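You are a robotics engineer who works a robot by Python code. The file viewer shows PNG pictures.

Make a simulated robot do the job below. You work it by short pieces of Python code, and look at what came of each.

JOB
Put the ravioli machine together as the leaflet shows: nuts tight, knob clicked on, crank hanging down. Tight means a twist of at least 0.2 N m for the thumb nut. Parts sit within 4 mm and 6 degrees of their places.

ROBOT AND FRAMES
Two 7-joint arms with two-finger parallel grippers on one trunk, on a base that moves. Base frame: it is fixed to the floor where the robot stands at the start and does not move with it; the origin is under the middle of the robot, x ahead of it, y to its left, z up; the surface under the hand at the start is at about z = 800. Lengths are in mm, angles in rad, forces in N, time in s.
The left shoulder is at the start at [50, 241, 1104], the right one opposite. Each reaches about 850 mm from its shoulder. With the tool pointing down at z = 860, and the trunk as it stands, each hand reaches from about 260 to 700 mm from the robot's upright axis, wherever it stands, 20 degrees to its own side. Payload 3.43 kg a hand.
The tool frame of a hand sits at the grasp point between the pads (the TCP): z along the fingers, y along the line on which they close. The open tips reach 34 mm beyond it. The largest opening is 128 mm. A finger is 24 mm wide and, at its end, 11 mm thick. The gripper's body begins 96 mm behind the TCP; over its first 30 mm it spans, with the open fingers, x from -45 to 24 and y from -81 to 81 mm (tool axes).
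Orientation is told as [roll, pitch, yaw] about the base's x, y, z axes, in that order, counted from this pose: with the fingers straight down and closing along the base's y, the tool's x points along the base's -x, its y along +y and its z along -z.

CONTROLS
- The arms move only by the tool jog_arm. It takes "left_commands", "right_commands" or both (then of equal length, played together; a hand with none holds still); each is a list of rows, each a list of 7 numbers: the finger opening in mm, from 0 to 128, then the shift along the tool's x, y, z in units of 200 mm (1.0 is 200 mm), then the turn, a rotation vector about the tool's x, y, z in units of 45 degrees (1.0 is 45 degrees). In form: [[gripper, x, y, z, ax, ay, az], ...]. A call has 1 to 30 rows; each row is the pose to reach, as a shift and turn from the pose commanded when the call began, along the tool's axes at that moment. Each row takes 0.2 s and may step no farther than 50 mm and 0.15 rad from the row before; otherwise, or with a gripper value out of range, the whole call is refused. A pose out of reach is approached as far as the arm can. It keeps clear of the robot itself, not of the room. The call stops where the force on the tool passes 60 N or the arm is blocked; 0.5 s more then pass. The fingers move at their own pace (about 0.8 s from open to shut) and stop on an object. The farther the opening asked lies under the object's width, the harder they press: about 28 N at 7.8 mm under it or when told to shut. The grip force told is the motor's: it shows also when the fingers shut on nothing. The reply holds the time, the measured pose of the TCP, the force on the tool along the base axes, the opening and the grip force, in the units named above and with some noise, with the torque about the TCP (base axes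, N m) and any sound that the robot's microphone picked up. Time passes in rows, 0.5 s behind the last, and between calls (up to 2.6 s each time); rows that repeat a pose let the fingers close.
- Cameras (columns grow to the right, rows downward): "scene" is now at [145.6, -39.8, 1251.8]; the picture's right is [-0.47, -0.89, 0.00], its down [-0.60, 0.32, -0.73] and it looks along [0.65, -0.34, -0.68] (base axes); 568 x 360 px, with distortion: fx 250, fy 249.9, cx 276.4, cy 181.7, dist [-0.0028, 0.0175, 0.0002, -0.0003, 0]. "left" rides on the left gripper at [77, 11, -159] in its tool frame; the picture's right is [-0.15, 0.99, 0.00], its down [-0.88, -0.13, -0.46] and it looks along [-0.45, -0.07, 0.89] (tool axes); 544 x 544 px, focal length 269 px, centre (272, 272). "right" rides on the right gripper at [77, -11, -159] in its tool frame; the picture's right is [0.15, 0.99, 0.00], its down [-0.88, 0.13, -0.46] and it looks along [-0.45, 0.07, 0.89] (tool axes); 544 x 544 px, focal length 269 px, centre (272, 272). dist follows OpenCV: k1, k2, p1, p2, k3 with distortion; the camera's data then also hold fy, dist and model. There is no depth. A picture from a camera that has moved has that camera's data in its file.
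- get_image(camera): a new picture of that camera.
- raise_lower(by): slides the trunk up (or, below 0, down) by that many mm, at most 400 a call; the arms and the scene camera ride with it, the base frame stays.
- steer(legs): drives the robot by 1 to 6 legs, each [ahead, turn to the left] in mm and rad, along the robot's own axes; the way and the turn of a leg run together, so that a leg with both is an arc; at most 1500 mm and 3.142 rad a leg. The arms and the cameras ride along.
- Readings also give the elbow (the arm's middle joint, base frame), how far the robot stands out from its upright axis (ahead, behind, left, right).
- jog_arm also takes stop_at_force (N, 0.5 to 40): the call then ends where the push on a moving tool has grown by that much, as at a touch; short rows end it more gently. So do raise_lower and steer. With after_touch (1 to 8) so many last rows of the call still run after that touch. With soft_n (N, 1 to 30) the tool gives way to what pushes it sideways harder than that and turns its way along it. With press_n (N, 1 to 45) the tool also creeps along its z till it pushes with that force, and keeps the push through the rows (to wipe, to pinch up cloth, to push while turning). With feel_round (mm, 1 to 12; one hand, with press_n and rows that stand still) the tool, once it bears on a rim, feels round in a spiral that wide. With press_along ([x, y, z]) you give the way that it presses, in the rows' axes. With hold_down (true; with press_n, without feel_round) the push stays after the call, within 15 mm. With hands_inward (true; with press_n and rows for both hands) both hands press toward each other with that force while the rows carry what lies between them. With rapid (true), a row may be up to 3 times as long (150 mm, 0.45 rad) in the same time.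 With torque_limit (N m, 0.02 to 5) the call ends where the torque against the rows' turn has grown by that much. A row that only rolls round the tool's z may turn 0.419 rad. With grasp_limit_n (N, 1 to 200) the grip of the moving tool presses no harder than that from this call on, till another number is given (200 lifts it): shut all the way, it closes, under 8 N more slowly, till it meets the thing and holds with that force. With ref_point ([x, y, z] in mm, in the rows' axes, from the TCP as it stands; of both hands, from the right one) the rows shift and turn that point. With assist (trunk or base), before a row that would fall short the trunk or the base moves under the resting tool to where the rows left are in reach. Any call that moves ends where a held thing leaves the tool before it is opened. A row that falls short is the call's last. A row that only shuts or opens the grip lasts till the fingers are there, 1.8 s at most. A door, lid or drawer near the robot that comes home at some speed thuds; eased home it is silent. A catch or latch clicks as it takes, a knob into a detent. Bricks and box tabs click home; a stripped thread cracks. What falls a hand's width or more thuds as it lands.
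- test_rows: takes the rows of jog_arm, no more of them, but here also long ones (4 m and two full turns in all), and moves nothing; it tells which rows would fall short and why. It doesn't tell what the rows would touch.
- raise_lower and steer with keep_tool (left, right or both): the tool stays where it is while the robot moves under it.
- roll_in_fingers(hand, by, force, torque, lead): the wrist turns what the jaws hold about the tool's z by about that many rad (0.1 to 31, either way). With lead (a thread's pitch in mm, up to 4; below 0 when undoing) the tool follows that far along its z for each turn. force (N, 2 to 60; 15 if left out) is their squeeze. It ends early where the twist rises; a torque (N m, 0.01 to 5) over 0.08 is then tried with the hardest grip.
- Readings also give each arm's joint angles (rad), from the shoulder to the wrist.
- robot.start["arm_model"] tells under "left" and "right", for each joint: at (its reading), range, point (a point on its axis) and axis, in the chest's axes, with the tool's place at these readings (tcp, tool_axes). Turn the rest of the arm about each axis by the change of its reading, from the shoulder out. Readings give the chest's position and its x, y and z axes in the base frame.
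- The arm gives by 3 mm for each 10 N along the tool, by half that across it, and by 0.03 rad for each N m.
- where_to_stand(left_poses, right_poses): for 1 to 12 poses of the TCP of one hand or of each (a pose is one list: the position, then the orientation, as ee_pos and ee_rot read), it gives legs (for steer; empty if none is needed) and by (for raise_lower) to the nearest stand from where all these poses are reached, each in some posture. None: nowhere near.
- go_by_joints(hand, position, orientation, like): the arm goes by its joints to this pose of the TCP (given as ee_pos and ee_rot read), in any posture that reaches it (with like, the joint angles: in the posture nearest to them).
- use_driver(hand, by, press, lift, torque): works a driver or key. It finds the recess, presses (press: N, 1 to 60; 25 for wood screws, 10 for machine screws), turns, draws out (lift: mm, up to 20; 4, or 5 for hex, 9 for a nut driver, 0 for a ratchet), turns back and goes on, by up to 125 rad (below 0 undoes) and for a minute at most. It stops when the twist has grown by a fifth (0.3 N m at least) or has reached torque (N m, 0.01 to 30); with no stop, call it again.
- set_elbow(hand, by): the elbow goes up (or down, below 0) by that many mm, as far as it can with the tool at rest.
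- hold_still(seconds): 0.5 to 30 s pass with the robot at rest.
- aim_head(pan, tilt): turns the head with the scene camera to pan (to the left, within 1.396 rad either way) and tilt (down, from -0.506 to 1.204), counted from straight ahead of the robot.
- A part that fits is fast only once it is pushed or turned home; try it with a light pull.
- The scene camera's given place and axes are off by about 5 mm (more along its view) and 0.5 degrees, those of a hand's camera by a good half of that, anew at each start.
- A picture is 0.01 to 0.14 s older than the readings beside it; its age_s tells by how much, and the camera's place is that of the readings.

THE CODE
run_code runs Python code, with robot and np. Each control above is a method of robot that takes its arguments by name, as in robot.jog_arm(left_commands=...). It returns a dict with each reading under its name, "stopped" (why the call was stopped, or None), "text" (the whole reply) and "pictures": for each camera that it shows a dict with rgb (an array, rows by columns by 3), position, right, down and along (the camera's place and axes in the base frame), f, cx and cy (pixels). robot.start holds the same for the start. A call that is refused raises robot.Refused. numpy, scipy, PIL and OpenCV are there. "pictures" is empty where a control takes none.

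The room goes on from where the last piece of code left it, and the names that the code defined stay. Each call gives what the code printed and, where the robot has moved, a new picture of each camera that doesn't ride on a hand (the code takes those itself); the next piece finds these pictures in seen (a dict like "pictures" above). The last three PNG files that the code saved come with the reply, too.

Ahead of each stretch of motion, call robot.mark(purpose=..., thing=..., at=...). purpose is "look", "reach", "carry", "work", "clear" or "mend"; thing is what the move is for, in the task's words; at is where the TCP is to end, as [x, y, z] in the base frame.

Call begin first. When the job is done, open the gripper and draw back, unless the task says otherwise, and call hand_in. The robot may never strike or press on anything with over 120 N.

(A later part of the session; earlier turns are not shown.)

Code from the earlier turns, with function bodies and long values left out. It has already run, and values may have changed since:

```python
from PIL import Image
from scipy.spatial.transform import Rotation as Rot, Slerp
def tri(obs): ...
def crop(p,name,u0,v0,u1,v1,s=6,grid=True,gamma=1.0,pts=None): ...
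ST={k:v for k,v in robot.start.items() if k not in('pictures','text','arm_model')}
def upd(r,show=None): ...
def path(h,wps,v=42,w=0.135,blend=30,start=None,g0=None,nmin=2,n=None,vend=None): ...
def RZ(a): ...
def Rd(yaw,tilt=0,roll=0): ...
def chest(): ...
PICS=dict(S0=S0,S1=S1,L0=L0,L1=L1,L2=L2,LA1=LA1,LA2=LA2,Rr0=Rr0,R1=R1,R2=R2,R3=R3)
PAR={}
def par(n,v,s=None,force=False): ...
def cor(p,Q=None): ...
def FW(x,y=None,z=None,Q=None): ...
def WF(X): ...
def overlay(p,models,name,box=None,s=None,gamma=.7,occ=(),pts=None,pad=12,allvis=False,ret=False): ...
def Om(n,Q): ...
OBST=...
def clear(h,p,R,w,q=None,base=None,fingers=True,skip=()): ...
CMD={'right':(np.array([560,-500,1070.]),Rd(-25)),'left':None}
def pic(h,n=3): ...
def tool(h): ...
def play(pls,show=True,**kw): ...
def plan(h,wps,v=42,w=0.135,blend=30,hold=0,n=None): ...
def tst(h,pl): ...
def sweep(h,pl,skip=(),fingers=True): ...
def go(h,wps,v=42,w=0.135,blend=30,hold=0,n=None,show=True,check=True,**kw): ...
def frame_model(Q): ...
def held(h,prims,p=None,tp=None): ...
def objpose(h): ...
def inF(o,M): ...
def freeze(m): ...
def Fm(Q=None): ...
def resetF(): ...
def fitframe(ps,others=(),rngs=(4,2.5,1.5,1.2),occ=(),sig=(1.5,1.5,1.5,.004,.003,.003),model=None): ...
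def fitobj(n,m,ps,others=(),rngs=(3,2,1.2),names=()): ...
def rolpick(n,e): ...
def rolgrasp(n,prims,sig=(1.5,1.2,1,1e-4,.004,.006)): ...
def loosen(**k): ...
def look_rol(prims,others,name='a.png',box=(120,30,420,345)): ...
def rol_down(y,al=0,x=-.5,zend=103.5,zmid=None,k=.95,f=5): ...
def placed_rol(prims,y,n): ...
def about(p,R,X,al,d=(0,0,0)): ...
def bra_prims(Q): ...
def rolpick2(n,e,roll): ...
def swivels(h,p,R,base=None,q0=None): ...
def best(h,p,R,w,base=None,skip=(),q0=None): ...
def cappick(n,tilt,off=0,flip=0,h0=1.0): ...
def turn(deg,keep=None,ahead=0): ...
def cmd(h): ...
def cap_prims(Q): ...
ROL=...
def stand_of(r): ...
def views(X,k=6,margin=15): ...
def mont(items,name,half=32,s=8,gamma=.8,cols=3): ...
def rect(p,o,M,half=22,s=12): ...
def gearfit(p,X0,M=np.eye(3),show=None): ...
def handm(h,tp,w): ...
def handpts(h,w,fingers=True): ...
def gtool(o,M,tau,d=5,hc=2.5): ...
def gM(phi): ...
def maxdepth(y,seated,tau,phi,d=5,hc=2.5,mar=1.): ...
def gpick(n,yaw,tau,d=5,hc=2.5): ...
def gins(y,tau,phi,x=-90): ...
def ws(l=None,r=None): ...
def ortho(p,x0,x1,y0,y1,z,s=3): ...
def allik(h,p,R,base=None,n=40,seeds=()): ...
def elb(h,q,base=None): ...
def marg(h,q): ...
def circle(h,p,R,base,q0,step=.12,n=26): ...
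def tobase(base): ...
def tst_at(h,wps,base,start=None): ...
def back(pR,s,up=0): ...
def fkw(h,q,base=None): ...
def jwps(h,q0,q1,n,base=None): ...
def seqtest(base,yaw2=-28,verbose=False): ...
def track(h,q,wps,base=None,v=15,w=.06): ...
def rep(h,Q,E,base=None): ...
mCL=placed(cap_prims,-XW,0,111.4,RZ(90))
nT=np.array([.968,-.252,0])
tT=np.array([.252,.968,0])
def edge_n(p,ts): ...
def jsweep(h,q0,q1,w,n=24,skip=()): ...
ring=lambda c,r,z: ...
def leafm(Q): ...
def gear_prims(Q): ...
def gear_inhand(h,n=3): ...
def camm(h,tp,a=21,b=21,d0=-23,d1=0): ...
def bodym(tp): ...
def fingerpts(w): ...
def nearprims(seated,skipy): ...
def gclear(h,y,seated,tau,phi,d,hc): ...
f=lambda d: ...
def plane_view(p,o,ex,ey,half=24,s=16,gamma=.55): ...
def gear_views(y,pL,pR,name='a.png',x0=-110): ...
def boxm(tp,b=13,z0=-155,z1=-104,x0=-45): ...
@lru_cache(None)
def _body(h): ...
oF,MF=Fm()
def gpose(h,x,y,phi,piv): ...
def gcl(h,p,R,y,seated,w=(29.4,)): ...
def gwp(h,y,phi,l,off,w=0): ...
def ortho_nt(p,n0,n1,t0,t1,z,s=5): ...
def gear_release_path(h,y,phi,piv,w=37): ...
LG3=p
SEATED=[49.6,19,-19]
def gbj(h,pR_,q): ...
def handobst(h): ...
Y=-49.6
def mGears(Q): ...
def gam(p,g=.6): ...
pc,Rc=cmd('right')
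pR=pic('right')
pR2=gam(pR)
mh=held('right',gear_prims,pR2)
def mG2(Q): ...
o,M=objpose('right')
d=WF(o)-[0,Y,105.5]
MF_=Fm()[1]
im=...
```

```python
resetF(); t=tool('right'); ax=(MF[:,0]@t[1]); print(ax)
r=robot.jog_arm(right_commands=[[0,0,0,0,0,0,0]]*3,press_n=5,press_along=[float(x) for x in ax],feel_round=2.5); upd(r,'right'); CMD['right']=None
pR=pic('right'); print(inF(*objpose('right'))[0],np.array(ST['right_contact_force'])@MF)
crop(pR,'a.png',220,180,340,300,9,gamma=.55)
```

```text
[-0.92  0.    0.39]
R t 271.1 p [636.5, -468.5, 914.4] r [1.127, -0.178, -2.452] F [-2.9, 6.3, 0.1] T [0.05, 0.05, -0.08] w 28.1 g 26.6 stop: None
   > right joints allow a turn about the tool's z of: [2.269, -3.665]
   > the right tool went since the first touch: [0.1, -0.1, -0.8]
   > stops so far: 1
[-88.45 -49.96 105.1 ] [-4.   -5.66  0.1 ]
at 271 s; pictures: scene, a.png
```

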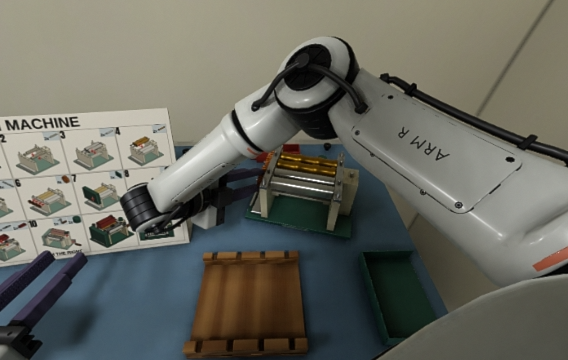

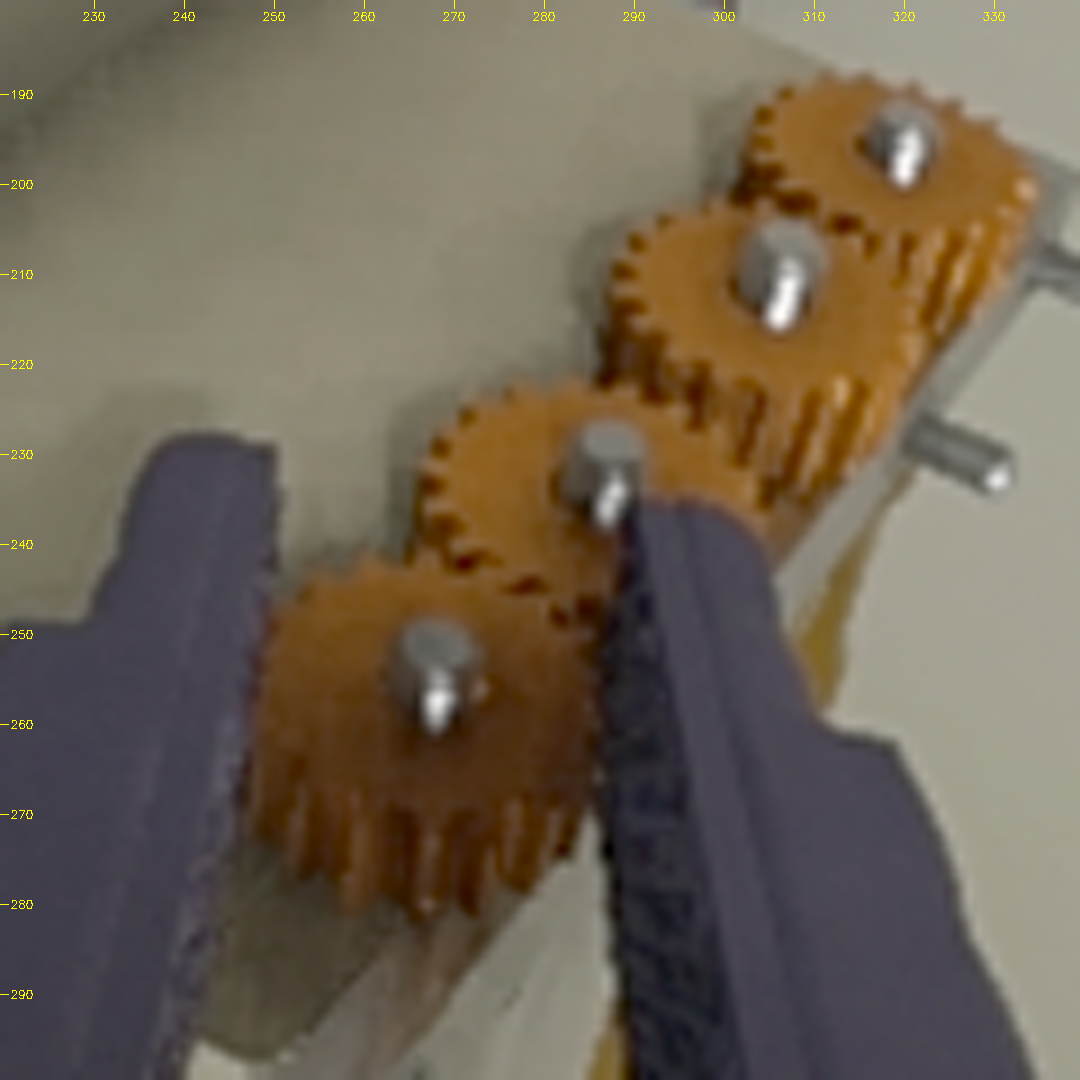

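```python
SEATED=[49.6,19,-19,-49.6]
Sx=pic('scene',5); ks=[k for k in PICS if k[0]=='S']; print(ks)
crop(PICS['R45'],'a.png',0,70,160,290,6,gamma=.5)
crop(LG3,'b.png',250,90,544,290,5,gamma=.5)
crop(PICS['S85'] if 'S85' in PICS else PICS[ks[-3]],'c.png',345,235,465,360,9,gamma=.5)
```

```text
['S0', 'S1', 'S13', 'S17', 'S51', 'S56', 'S62', 'S78', 'S85', 'S113', 'S117']
at 271 s; pictures: a.png, b.png, c.png
```

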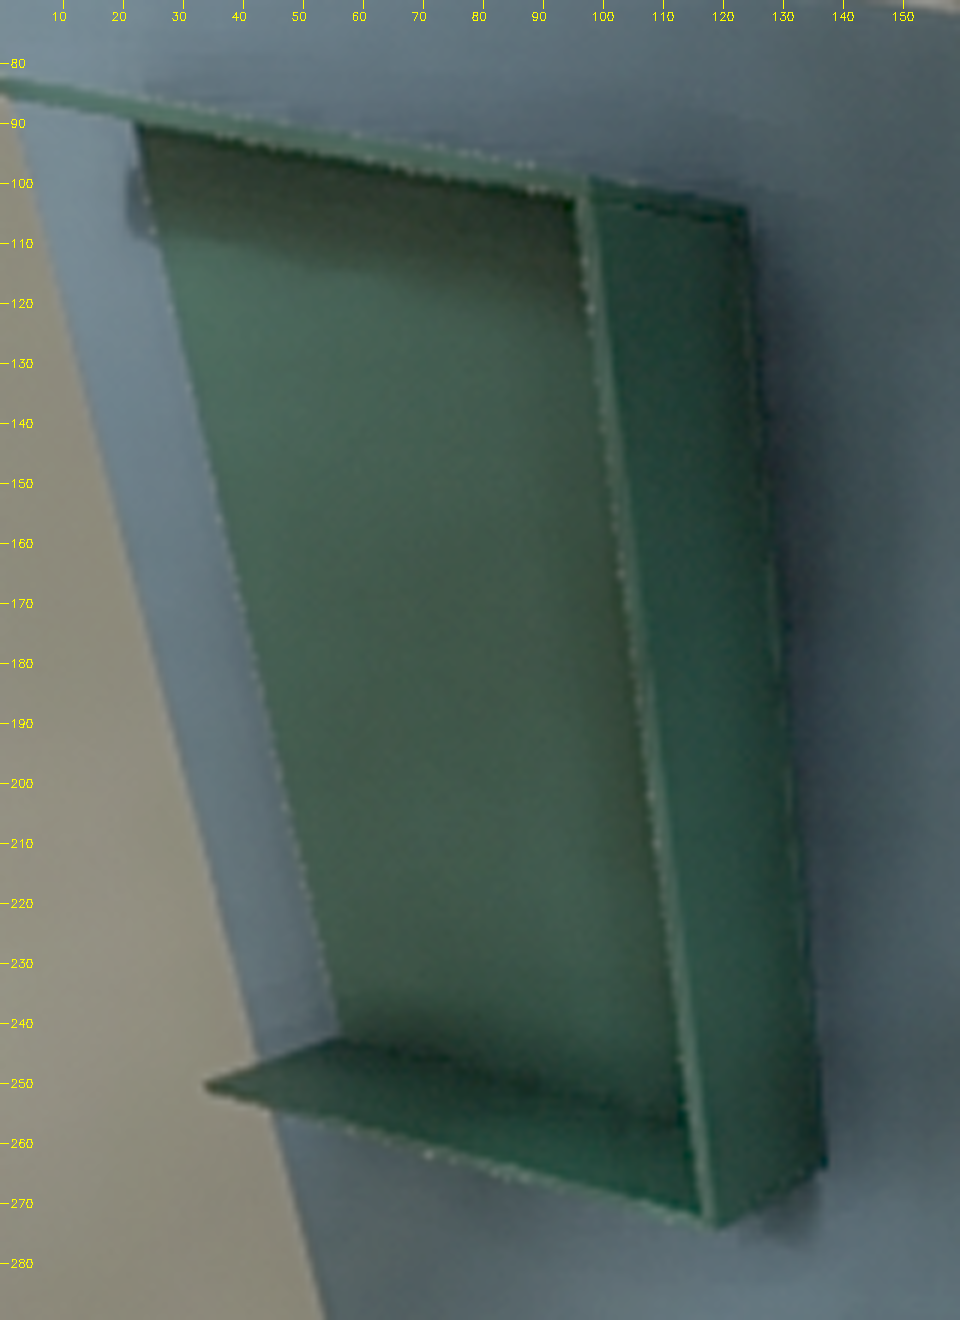

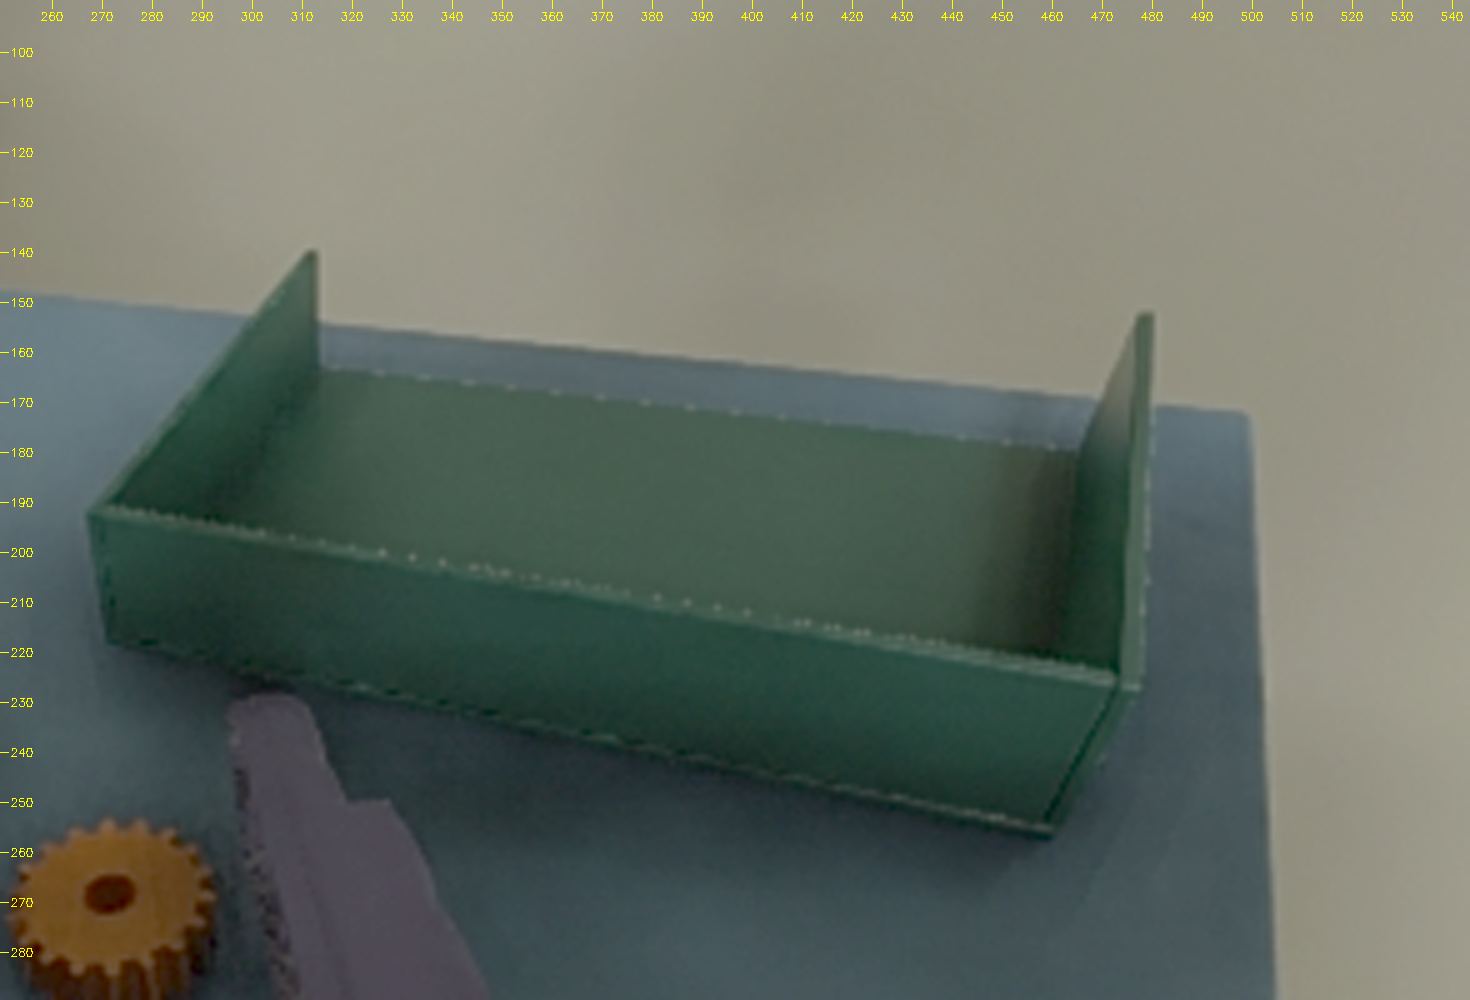

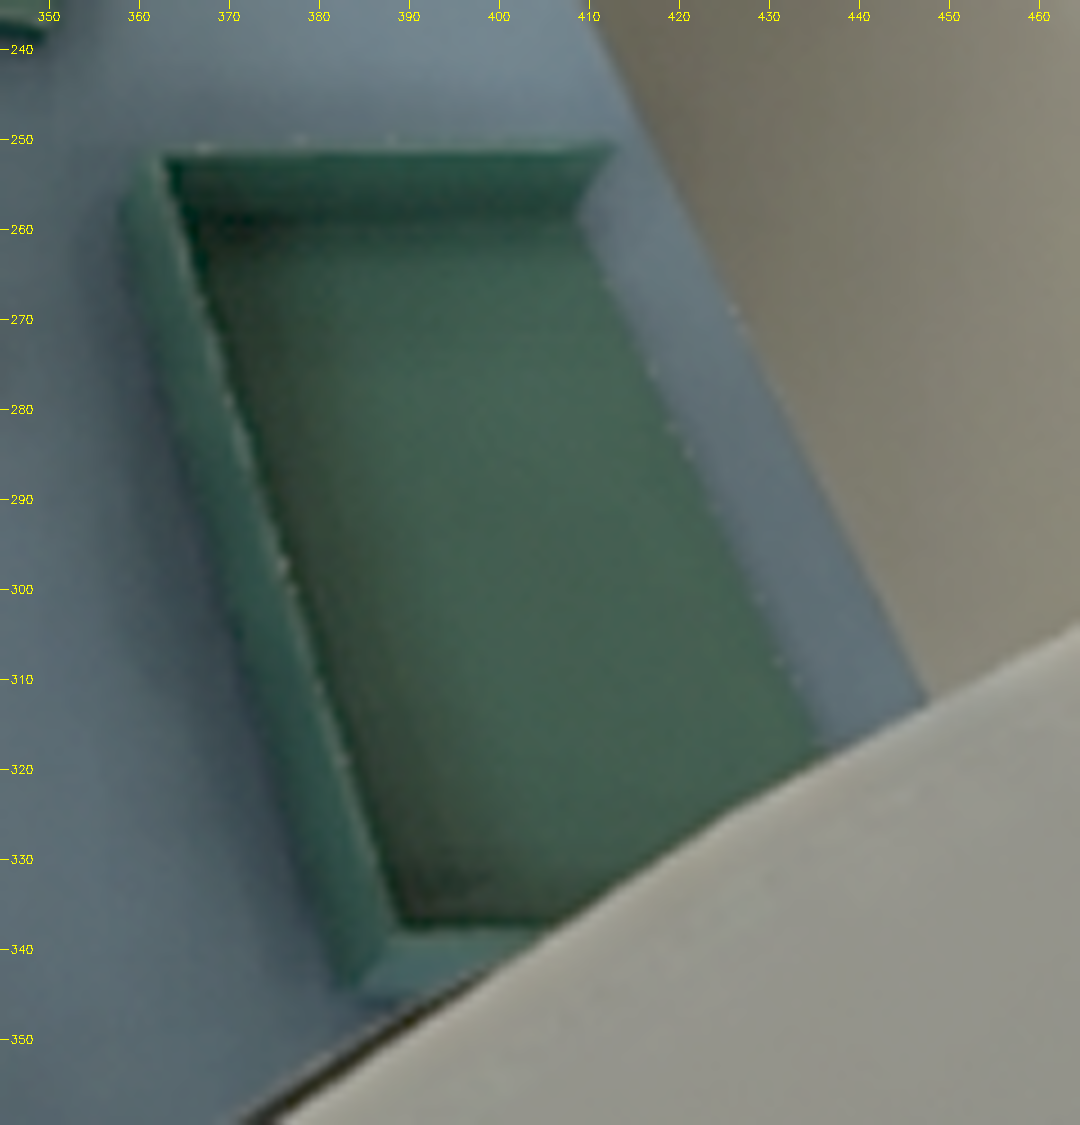

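```python
R45=PICS['R45']
for nm,a,b in[('top-back-up',(118.5,274),(267.3,191.5)),('top-front-up',(97.5,99),(477.8,227.3)),('bot-back-up',(33.5,250.5),(312,139.7)),('top-back-low',(137.3,264),(271,218)),('top-front-low',(124.3,104),(460,257))]:
    X,e=tri([(cor(R45),*a),(cor(LG3),*b)]); print(nm,X.round(1),round(X@nT,1),round(X@tT,1),e)
for n,v_,s in[('vD',31,3),('vW',82,3),('vH',110,4),('vT',3,.5)]: par(n,v_,s,True)
def cover_prims(Q):
    D,W_,H,T=Q['vD'],Q['vW'],Q['vH'],Q['vT']
    return [('b',0,T,-W_+T,W_-T,0,H-T),('b',0,D,-W_,-W_+T,0,H),('b',0,D,W_-T,W_,0,H),('b',0,D,-W_+T,W_-T,H-T,H)]
c0=513*nT-638*tT; par('CV_x',c0[0],10,True); par('CV_y',c0[1],10,True); par('CV_yaw',np.radians(-14.6),.05,True)
ML=np.array([[0,1,0],[0,0,1],[1,0,0.]])
def mCV(Q): o,M=Om('CV',Q); return o,M@ML,cover_prims(Q)
ps=[gam(PICS[k]) for k in('R45','R46','S85','S78')]+[gam(LG3)]
overlay(ps[-1],[mCV],'a.png',box=(250,120,500,270),gamma=1)
```

```text
top-back-up [ 444.2 -658.2  836.5] 595.9 -525.2 [array([-0. , -0.2]), array([-0.2, -0.1])]
top-front-up [ 289.5 -621.2  833. ] 436.7 -528.4 [array([-0.7,  0.7]), array([0.8, 1. ])]
bot-back-up [ 417.9 -769.4  832.7] 598.4 -639.5 [array([ 0. , -0.1]), array([-0.1, -0. ])]
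top-back-low [ 444.  -656.   809.4] 595.1 -523.1 [array([ 0. , -0.2]), array([-0.2, -0.1])]
top-front-low [ 290.2 -620.2  804.8] 437.2 -527.2 [array([-1.2,  1.1]), array([1.2, 1.7])]
a.png box (250, 120, 500, 270) s 5
at 271 s; pictures: a.png
```

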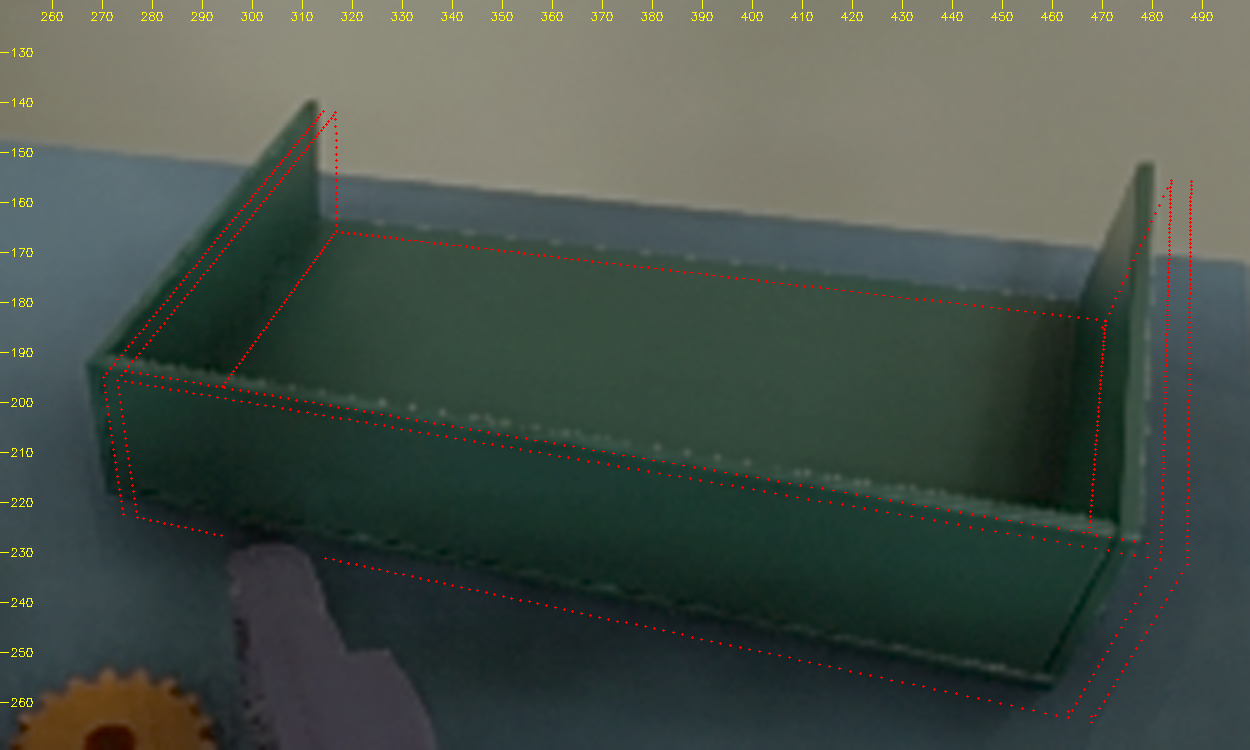

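```python
c0=516*nT-643*tT; PAR['CV_x'],PAR['CV_y']=c0[:2]; PAR['vH']=112
ps=[gam(PICS[k]) for k in('R45','R46','S85','S1','R3')]+[gam(LG3)]
fitobj('CV',mCV,ps,rngs=(5,3,2,1.5,1.2),names=['vD','vW','vH','vT'])
o=Om('CV',PAR)[0]; print(o@nT,o@tT,np.degrees(PAR['CV_yaw']))
overlay(ps[-1],[mCV],'a.png',box=(250,120,500,270),gamma=1); overlay(ps[0],[mCV],'b.png',box=(0,70,160,290),gamma=1); overlay(ps[2],[mCV],'c.png',box=(345,235,465,360),s=8,gamma=1)
```

```text
cost 214.0 n 2330
CV_x=340.1±0.1; CV_y=-752.9±0.1; CV_yaw=-0.2531±0.0007; vD=30.6±0.1; vW=82.4±0.1; vH=110.9±0.2; vT=2.3±0.1
518.973498359062 -643.046813678152 -14.504109973956677
a.png box (250, 120, 500, 270) s 5
b.png box (0, 70, 160, 290) s 6
c.png box (345, 235, 465, 360) s 8
at 271 s; pictures: a.png, b.png, c.png
```

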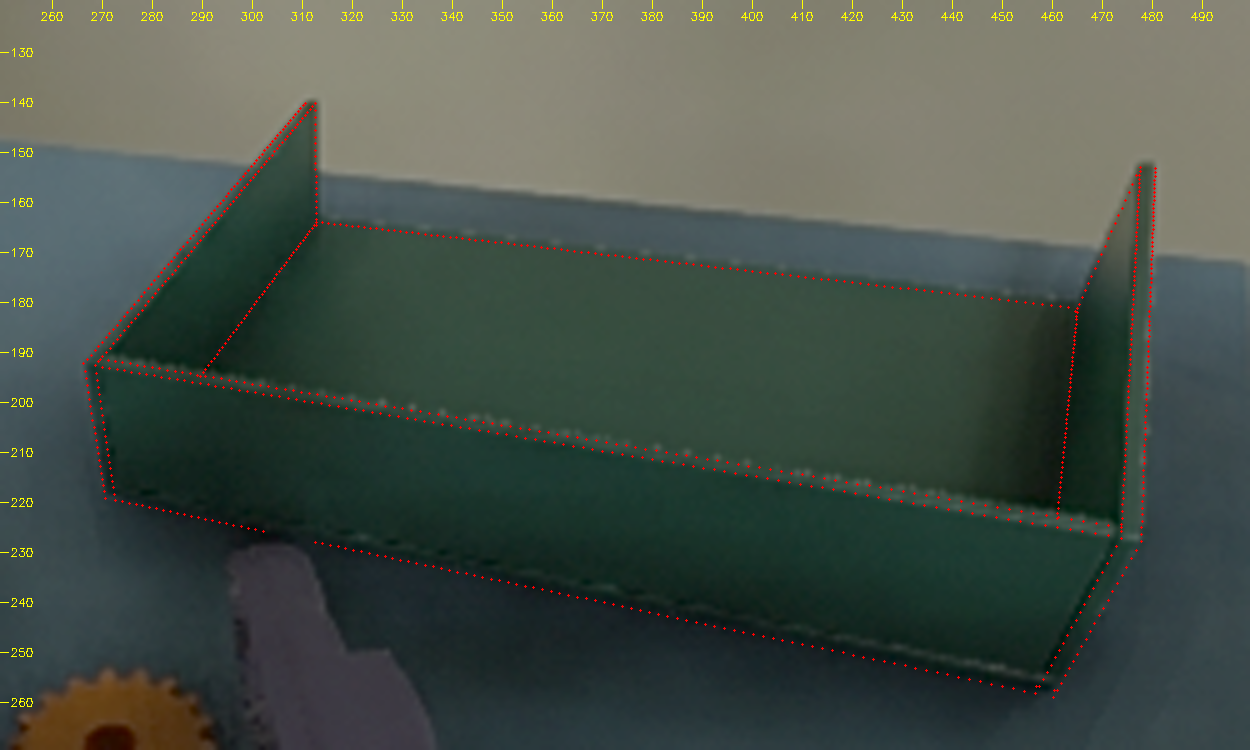

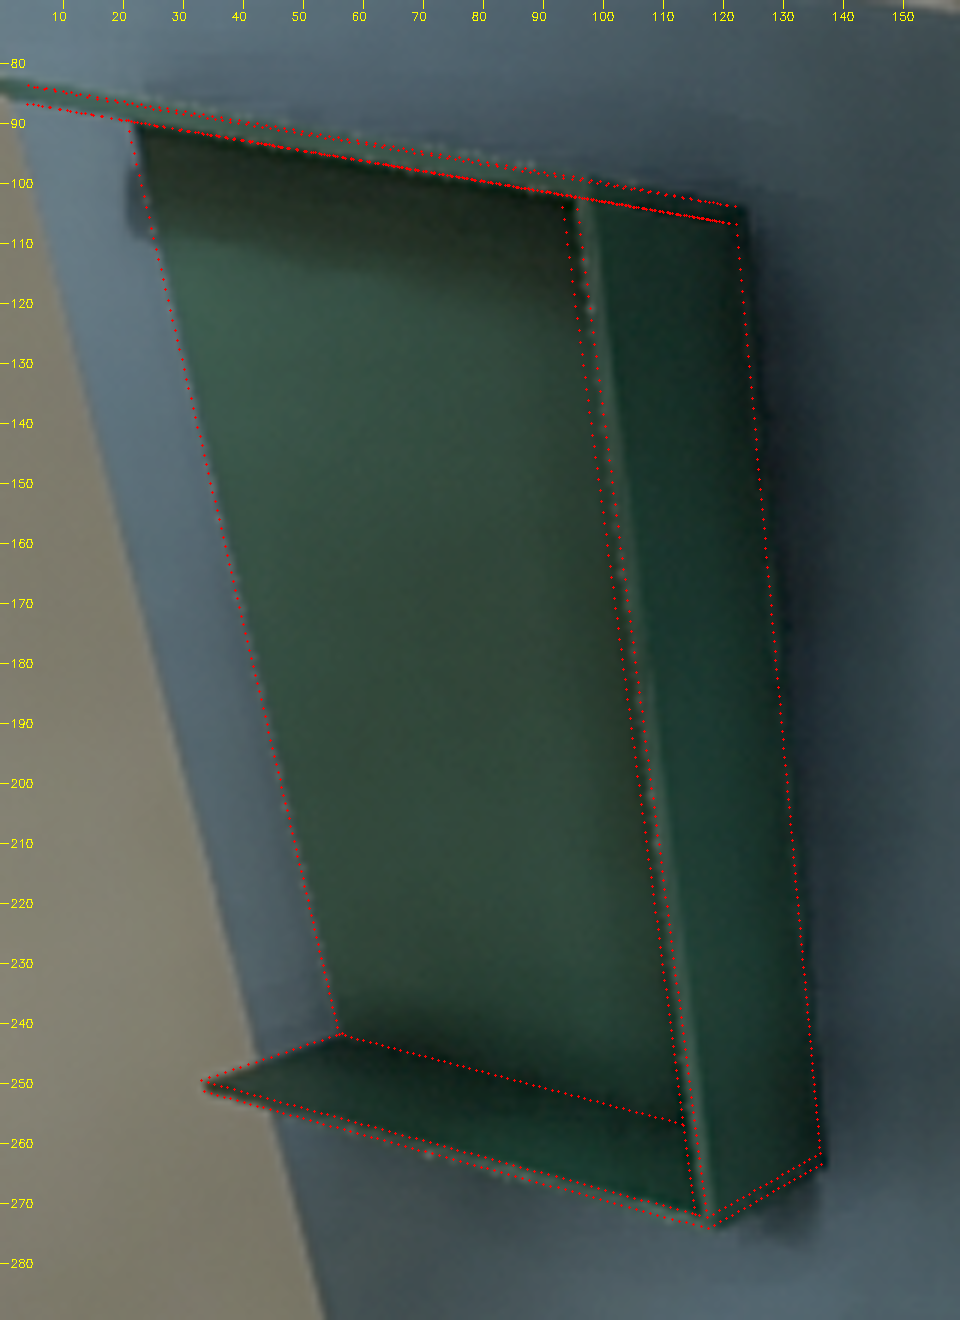

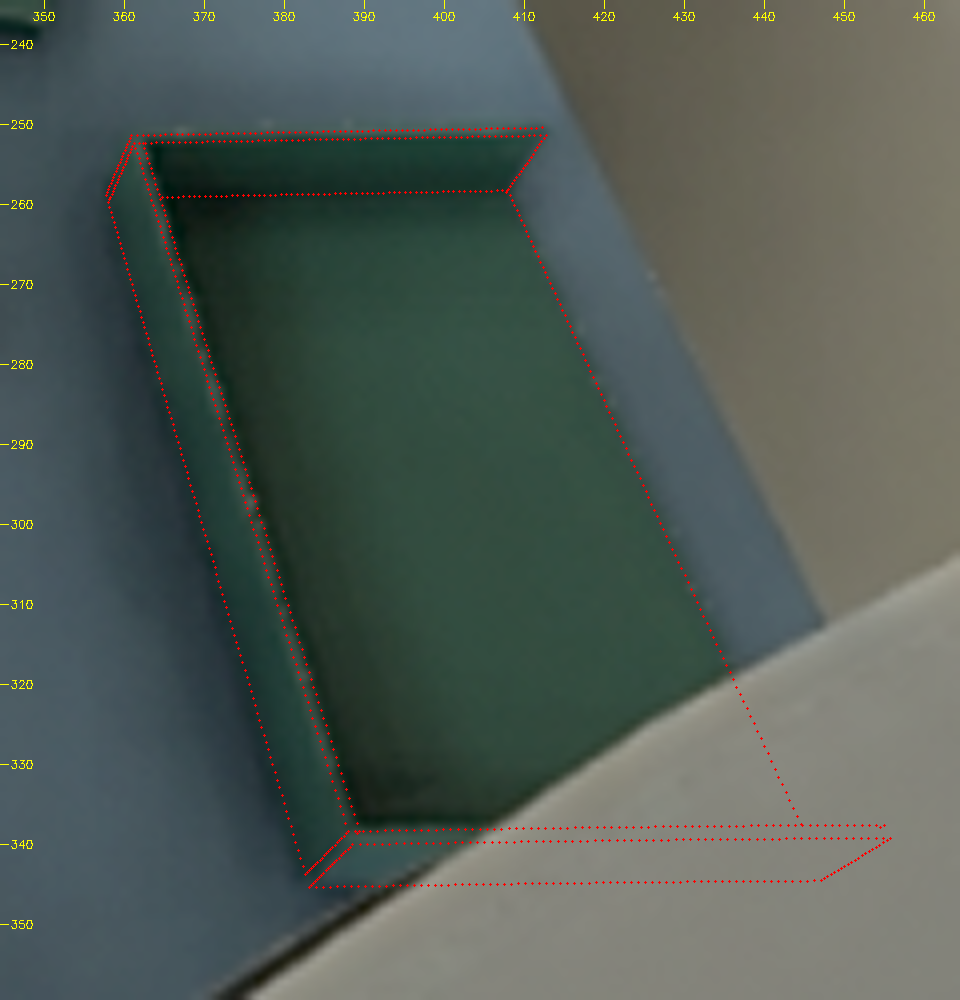

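```python
PAR['vH']=111.7; PAR['CV_x'],PAR['CV_y']=(519*nT-643*tT)[:2]
OBST['cover']=mCV; OBST.pop('knob',None) if False else None
def rotabout(axis,deg): return Rot.from_rotvec(np.array(axis,float)*np.radians(deg)).as_matrix()
oC,MC,_=mCV(PAR); D_,H_=PAR['vD'],PAR['vH']
def pinchA(o,M,tilt,yoff=0,depth=19):
    R=M@ML.T@Rd(180,tilt); tip=o+M@[D_-depth,yoff,H_-1.2]+M[:,0]*12*np.sin(np.radians(abs(tilt))); return tip-R[:,2]*34,R
def gripC(o,M,tilt=0,depth=8,cam=1):
    R=M@RZ(90)@Rd(180 if cam>0 else 0,tilt); tip=o+M@[D_/2,0,H_-depth+12*np.sin(np.radians(abs(tilt)))]; return tip-R[:,2]*34,R
def standM(yaw): return RZ(yaw-90)      # width along yaw
def stando(c,yaw,z=800): return np.array([c[0],c[1],z])-standM(yaw)[:,0]*D_/2
qR=np.array(ST['right_joint angles']); pc,Rc=cmd('right'); v=MF@np.array([0,-np.sin(np.radians(62)),np.cos(np.radians(62))])
for tilt in(8,15,25):
    A=pinchA(oC,MC,tilt); rel=(A[1].T@(oC-A[0]),A[1].T@MC)
    def tf(o,M): R=M@rel[1].T; return o-R@rel[0],R
    wp=[(pc+v*45+MF@[-22,0,0],Rc),(np.array([520,-520,960.]),Slerp([0,1],Rot.from_matrix([Rc,A[1]]))(.55).as_matrix()),(A[0]+[0,0,60],A[1]),A]
    Q,E,_=track('right',qR,wp); print(tilt,'pick',rep('right',Q,E))
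    oS,MS=stando((425,-580),-25),standM(-25); B=tf(oS,MS); Rm=Slerp([0,1],Rot.from_matrix([A[1],B[1]]))
    Q,E,_=track('right',Q[-1],[(B[0]+[0,0,15],B[1]),B]); print('    stand',rep('right',Q,E),f(clear('right',*B,10,Q[-1],skip=('cover',))))
    Cg=gripC(oS,MS); Q,E,_=track('right',Q[-1],[back(B,30),(Cg[0]+[0,0,25],Cg[1]),Cg]); print('    regrip',rep('right',Q,E))
    F_=gripC(FW(-120.7,0,15.8),MF); Q,E,_=track('right',Q[-1],[(Cg[0]+[0,0,60],Cg[1]),(F_[0]+[0,0,125],F_[1]),F_]); print('    place',rep('right',Q,E))
```

```text
8 pick end [ 1.68  1.5  -2.01  2.42 -1.68  1.37  1.38] elb [ 270. -915. 1152.] marg 0.06 maxstep 0.09 min|j6| 1.37 maxj2 1.53 err 0.0
    stand end [ 2.33  2.53 -2.53  2.01 -0.74  1.24 -0.08] elb [  42. -840.  974.] marg 0.04 maxstep 0.21 min|j6| 0.92 maxj2 2.53 err 20.7 {'table': 43.5}
    regrip end [ 1.99  1.18 -1.95  2.39 -1.46  1.46  1.81] elb [ 348. -869. 1204.] marg 0.04 maxstep 0.10 min|j6| 0.98 maxj2 2.53 err 5.2
    place end [ 1.8   0.53 -1.88  1.13 -1.31  1.48  1.28] elb [ 461. -703. 1212.] marg 0.13 maxstep 0.10 min|j6| 1.47 maxj2 1.18 err 0.0
15 pick end [ 1.65  1.46 -1.98  2.31 -1.53  1.39  1.28] elb [ 282. -910. 1152.] marg 0.06 maxstep 0.09 min|j6| 1.39 maxj2 1.49 err 0.0
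    stand end [ 1.63  1.71 -2.53  1.87  0.2   1.12 -0.97] elb [ 200. -930. 1138.] marg 0.04 maxstep 0.19 min|j6| 0.98 maxj2 2.07 err 0.0 {'table': 43.5}
    regrip end [ 1.09  1.13 -0.96  2.39 -1.59  1.83  1.83] elb [ 355. -862. 1098.] marg 0.04 maxstep 0.15 min|j6| 0.70 maxj2 1.98 err 0.0
    place end [ 1.5   0.54 -1.31  1.13 -1.73  1.74  1.3 ] elb [ 466. -704. 1141.] marg 0.04 maxstep 0.10 min|j6| 1.74 maxj2 1.13 err 0.0
25 pick end [ 1.61  1.39 -1.95  2.13 -1.34  1.44  1.14] elb [ 302. -901. 1151.] marg 0.05 maxstep 0.08 min|j6| 1.44 maxj2 1.42 err 0.0
    stand end [ 1.65  1.56 -2.53  1.74  0.17  1.27 -0.92] elb [ 244. -922. 1141.] marg 0.04 maxstep 0.11 min|j6| 1.09 maxj2 1.80 err 0.0 {'table': 43.5}
    regrip end [ 1.51  1.2  -1.42  2.39 -1.52  1.65  1.83] elb [ 352. -871. 1150.] marg 0.04 maxstep 0.12 min|j6| 0.91 maxj2 1.91 err 0.0
    place end [ 1.57  0.55 -1.46  1.13 -1.62  1.68  1.31] elb [ 465. -707. 1159.] marg 0.11 maxstep 0.10 min|j6| 1.65 maxj2 1.20 err 0.0
at 271 s; pictures: none, as the robot has not moved
```

```python
cp_,cR=chest(); hd=np.degrees(np.arctan2(cR[1,0],cR[0,0])); b0=(cp_[0],cp_[1],hd,cp_[2]); print(b0)
w1=(pc+v*14+MF@[-4,0,0],Rc); w2=(pc+v*45+MF@[-22,0,0],Rc)
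Q0,E,_=track('right',qR,[w1,w2]); print(rep('right',Q0,E))
for bk,dh in[(110,0),(160,0),(0,-22),(60,-15)]:
  b1=(*(cp_[:2]-bk*cR[:2,0]),hd+dh,cp_[2])
  for tilt,yawS in[(0,-20),(10,-20),(10,-10)]:
    A=pinchA(oC,MC,tilt); rel=(A[1].T@(oC-A[0]),A[1].T@MC)
    s0=fkw('right',Q0[-1],b1)
    Q,E,_=track('right',Q0[-1],[(A[0]+[0,0,60],A[1]),A],b1); out=f"{bk,dh,tilt,yawS} pick m{min(marg('right',q) for q in Q):.2f}"
    oS,MS=stando((425,-580),yawS),standM(yawS); B=tf(oS,MS)
    Q,E,_=track('right',Q[-1],[(B[0]+[0,0,15],B[1]),B],b1); out+=f" | stand {Q[-1].round(2)} m{min(marg('right',q) for q in Q):.2f} e{E:.0f} elb{elb('right',Q[-1],b1).round()}"
    Cg=gripC(oS,MS); Q,E,_=track('right',Q[-1],[back(B,30),(Cg[0]+[0,0,25],Cg[1]),Cg],b1); out+=f" | regrip {Q[-1].round(2)} m{min(marg('right',q) for q in Q):.2f}"
    print(out)
```

```text
(np.float64(68.5), np.float64(-395.8), np.float64(11.783013357586878), np.float64(1155.4))
end [ 1.73 -0.12 -2.21  1.33 -1.86  1.94  0.77] elb [ 453. -507. 1194.] marg 0.07 maxstep 0.03 min|j6| 1.87 maxj2 -0.04 err 0.0
(110, 0, 0, -20) pick m0.07 | stand [ 1.63  1.44 -2.53  1.79  0.64  0.99 -1.15] m0.04 e0 elb[ 172. -933. 1142.] | regrip [ 1.74  0.99 -1.72  1.96 -1.49  1.53  1.52] m0.04
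(110, 0, 10, -20) pick m0.07 | stand [ 1.28  1.39 -2.08  1.62  0.39  1.12 -0.91] m0.48 e0 elb[ 185. -926. 1126.] | regrip [ 1.76  0.98 -1.74  1.96 -1.48  1.52  1.52] m0.43
(110, 0, 10, -10) pick m0.07 | stand [ 1.18  1.29 -1.91  1.44  0.23  1.29 -0.76] m0.51 e0 elb[ 209. -912. 1110.] | regrip [ 1.84  0.98 -1.84  1.96 -1.45  1.47  1.34] m0.50
(160, 0, 0, -20) pick m0.07 | stand [ 1.17  1.37 -1.93  1.65  0.55  0.94 -1.  ] m0.48 e0 elb[ 141. -933. 1117.] | regrip [ 1.81  0.87 -1.83  1.75 -1.43  1.47  1.41] m0.51
(160, 0, 10, -20) pick m0.07 | stand [ 1.01  1.29 -1.69  1.46  0.29  1.11 -0.76] m0.64 e0 elb[ 156. -922. 1097.] | regrip [ 1.77  0.87 -1.78  1.75 -1.46  1.5   1.41] m0.48
(160, 0, 10, -10) pick m0.07 | stand [ 1.    1.17 -1.6   1.24  0.13  1.33 -0.62] m0.64 e0 elb[ 182. -901. 1080.] | regrip [ 1.81  0.87 -1.84  1.75 -1.43  1.47  1.23] m0.51
(0, -22, 0, -20) pick m0.07 | stand [ 0.85  1.25 -1.55  1.83  0.13  0.86 -0.78] m0.25 e0 elb[ 110. -941. 1078.] | regrip [ 1.82  0.62 -1.79  2.03 -1.42  1.42  1.55] m0.30
(0, -22, 10, -20) pick m0.07 | stand [ 0.85  1.15 -1.45  1.67 -0.06  1.06 -0.59] m0.43 e0 elb[ 134. -932. 1062.] | regrip [ 1.79  0.63 -1.75  2.03 -1.44  1.44  1.55] m0.37
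(0, -22, 10, -10) pick m0.07 | stand [ 0.91  1.03 -1.44  1.49 -0.17  1.27 -0.48] m0.45 e0 elb[ 168. -919. 1049.] | regrip [ 1.81  0.62 -1.77  2.03 -1.43  1.43  1.37] m0.44
(60, -15, 0, -20) pick m0.07 | stand [ 0.85  1.26 -1.53  1.77  0.23  0.85 -0.82] m0.35 e0 elb[ 115. -945. 1081.] | regrip [ 1.8   0.67 -1.79  1.91 -1.42  1.44  1.5 ] m0.40
(60, -15, 10, -20) pick m0.07 | stand [ 0.85  1.17 -1.44  1.59  0.02  1.05 -0.61] m0.53 e0 elb[ 137. -935. 1065.] | regrip [ 1.78  0.68 -1.76  1.91 -1.44  1.46  1.5 ] m0.47
(60, -15, 10, -10) pick m0.07 | stand [ 0.91  1.05 -1.42  1.4  -0.11  1.27 -0.5 ] m0.56 e0 elb[ 169. -918. 1052.] | regrip [ 1.8   0.67 -1.79  1.91 -1.43  1.45  1.32] m0.53
at 271 s; pictures: none, as the robot has not moved
```

```python
A=pinchA(oC,MC,10); Rm=Slerp([0,1],Rot.from_matrix([Rc,A[1]]))
a=(pc+MF@[-1,-1,0],Rc); pl0=[(*a,0),(*a,36),(*a,36)]
wp=[(*w1,36),(*w2,36)]; pl=path('right',wp,v=13,w=.05,blend=8,start=a,g0=36)[:-1]
wp2=[(pc+v*85+MF@[-20,0,8],Rm(.15).as_matrix(),24),(np.array([520,-530,975.]),Rm(.8).as_matrix(),24)]
pl2=path('right',wp2,v=32,w=.13,blend=40,start=pl[-1][:2],g0=36)
print(f(sweep('right',pl)),f(sweep('right',pl2))); Q,E,_=track('right',qR,[w1,w2]+wp2); print(rep('right',Q,E)); t=tst('right',pl0+pl+pl2); print(t)
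b1=(*(cp_[:2]-120*cR[:2,0]),hd,cp_[2]); print([f(clear('right',wp2[-1][0]-s*cR[:,0],wp2[-1][1],24)) for s in(0,60,120)])
if 'every row' in t:
    robot.mark(purpose='clear',thing='fourth gear',at=[float(x) for x in w2[0]])
    r=play({'right':pl0+pl},grasp_limit_n=200,show=False); print(r['stopped'],ST['right_contact_force'])
    pR=pic('right'); crop(pR,'a.png',150,120,400,340,5,gamma=.55); RGall=pR
    if not r['stopped']:
        robot.mark(purpose='reach',thing='gear cover',at=[float(x) for x in A[0]])
        r=play({'right':pl2})
        if not r['stopped']: r=turn(0,ahead=-120)
```

```text
{'frame': 3.4, 'r2': 14.3, 'r1': 13.3, 'capL': 3.4, 'gears': 2.1} {'frame': 25.0, 'r1': 38.7, 'capL': 24.6, 'gears': 30.6}
end [ 1.86  0.73 -1.79  1.82 -1.33  1.73  1.33] elb [ 436. -761. 1223.] marg 0.04 maxstep 0.05 min|j6| 1.73 maxj2 0.73 err 0.0
every row is in reach
[{}, {}, {}]
None [0.5, 0.0, -0.8]
R t 276.4 p [523.7, -535.1, 976.5] r [0.215, -0.104, 3.066] F [1.0, 0.5, -0.5] T [0.05, 0.03, 0.01] w 24.1 g 0.0 stop: None
   > right joints allow a turn about the tool's z of: [1.92, -4.363]
   > stops so far: 1
   err [ 4.36 -4.01  1.8 ] [ 5.32 17.06 -2.47]
R t 277.9 p [404.8, -559.3, 977.6] r [0.212, -0.104, 3.069] F [0.5, 0.8, 0.2] T [0.02, 0.0, -0.02] w 24.1 g 0.1 stop: None
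   > stops so far: 1
base [ -50.1 -420.5 1157.3] 11.8
at 278 s; pictures: scene, a.png
```

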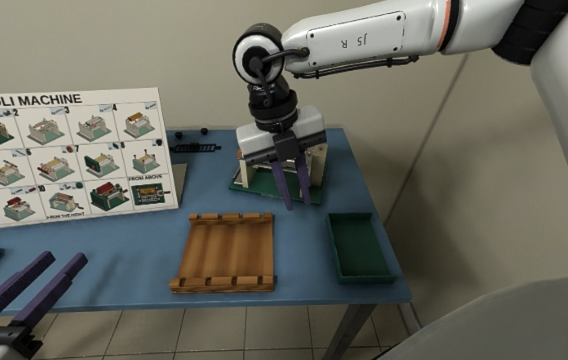

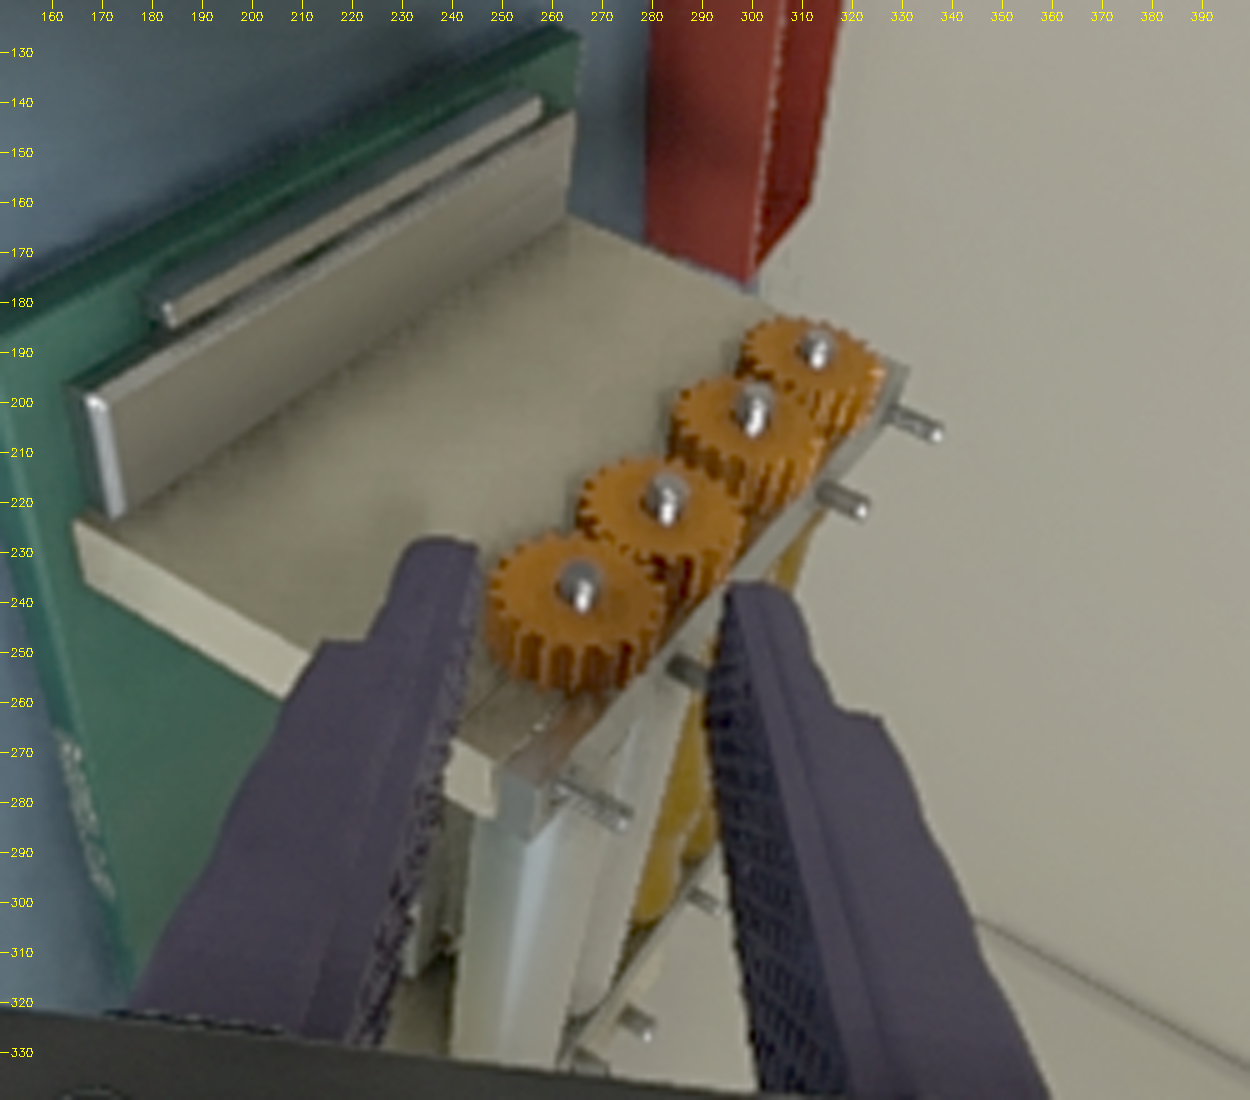

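```python
OBST['lhand']=handobst('left')
p=pic('right'); fitobj('CV',mCV,[gam(p)],rngs=(3,2,1.2)); oC,MC,_=mCV(PAR); print(oC@nT,oC@tT); A=pinchA(oC,MC,10)
pre=back(A,28)
pl=plan('right',[(*back(A,70),22),(*pre,22)],v=28,blend=30,hold=1); print(f(sweep('right',pl)),tst('right',pl))
r=play({'right':pl})
p=pic('right'); RC1=p; fitobj('CV',mCV,[gam(p)],rngs=(3,2,1.2)); oC,MC,_=mCV(PAR); print(oC@nT,oC@tT); overlay(gam(p),[mCV],'a.png',box=(150,100,450,345),gamma=1)
```

```text
cost 22.1 n 296
CV_x=340.5±0.2; CV_y=-751.8±0.2; CV_yaw=-0.2560±0.0023
519.1015536710289 -641.9482106744969
{'table': 39.1, 'cover': 13.0} every row is in reach
R t 280.1 p [378.4, -648.6, 874.9] r [-0.001, -0.174, 2.886] F [0.2, 0.2, 0.1] T [-0.02, 0.0, 0.03] w 22.3 g 0.1 stop: None
   > right joints allow a turn about the tool's z of: [1.745, -4.189]
   > stops so far: 1
   err [ 0.08  0.24 -0.36] [-1.29 -1.26  0.78]
cost 33.2 n 561
CV_x=339.4±0.1; CV_y=-751.6±0.1; CV_yaw=-0.2544±0.0008
517.9893456876868 -642.0258043599823
a.png box (150, 100, 450, 345) s 4
at 280 s; pictures: scene, a.png
```

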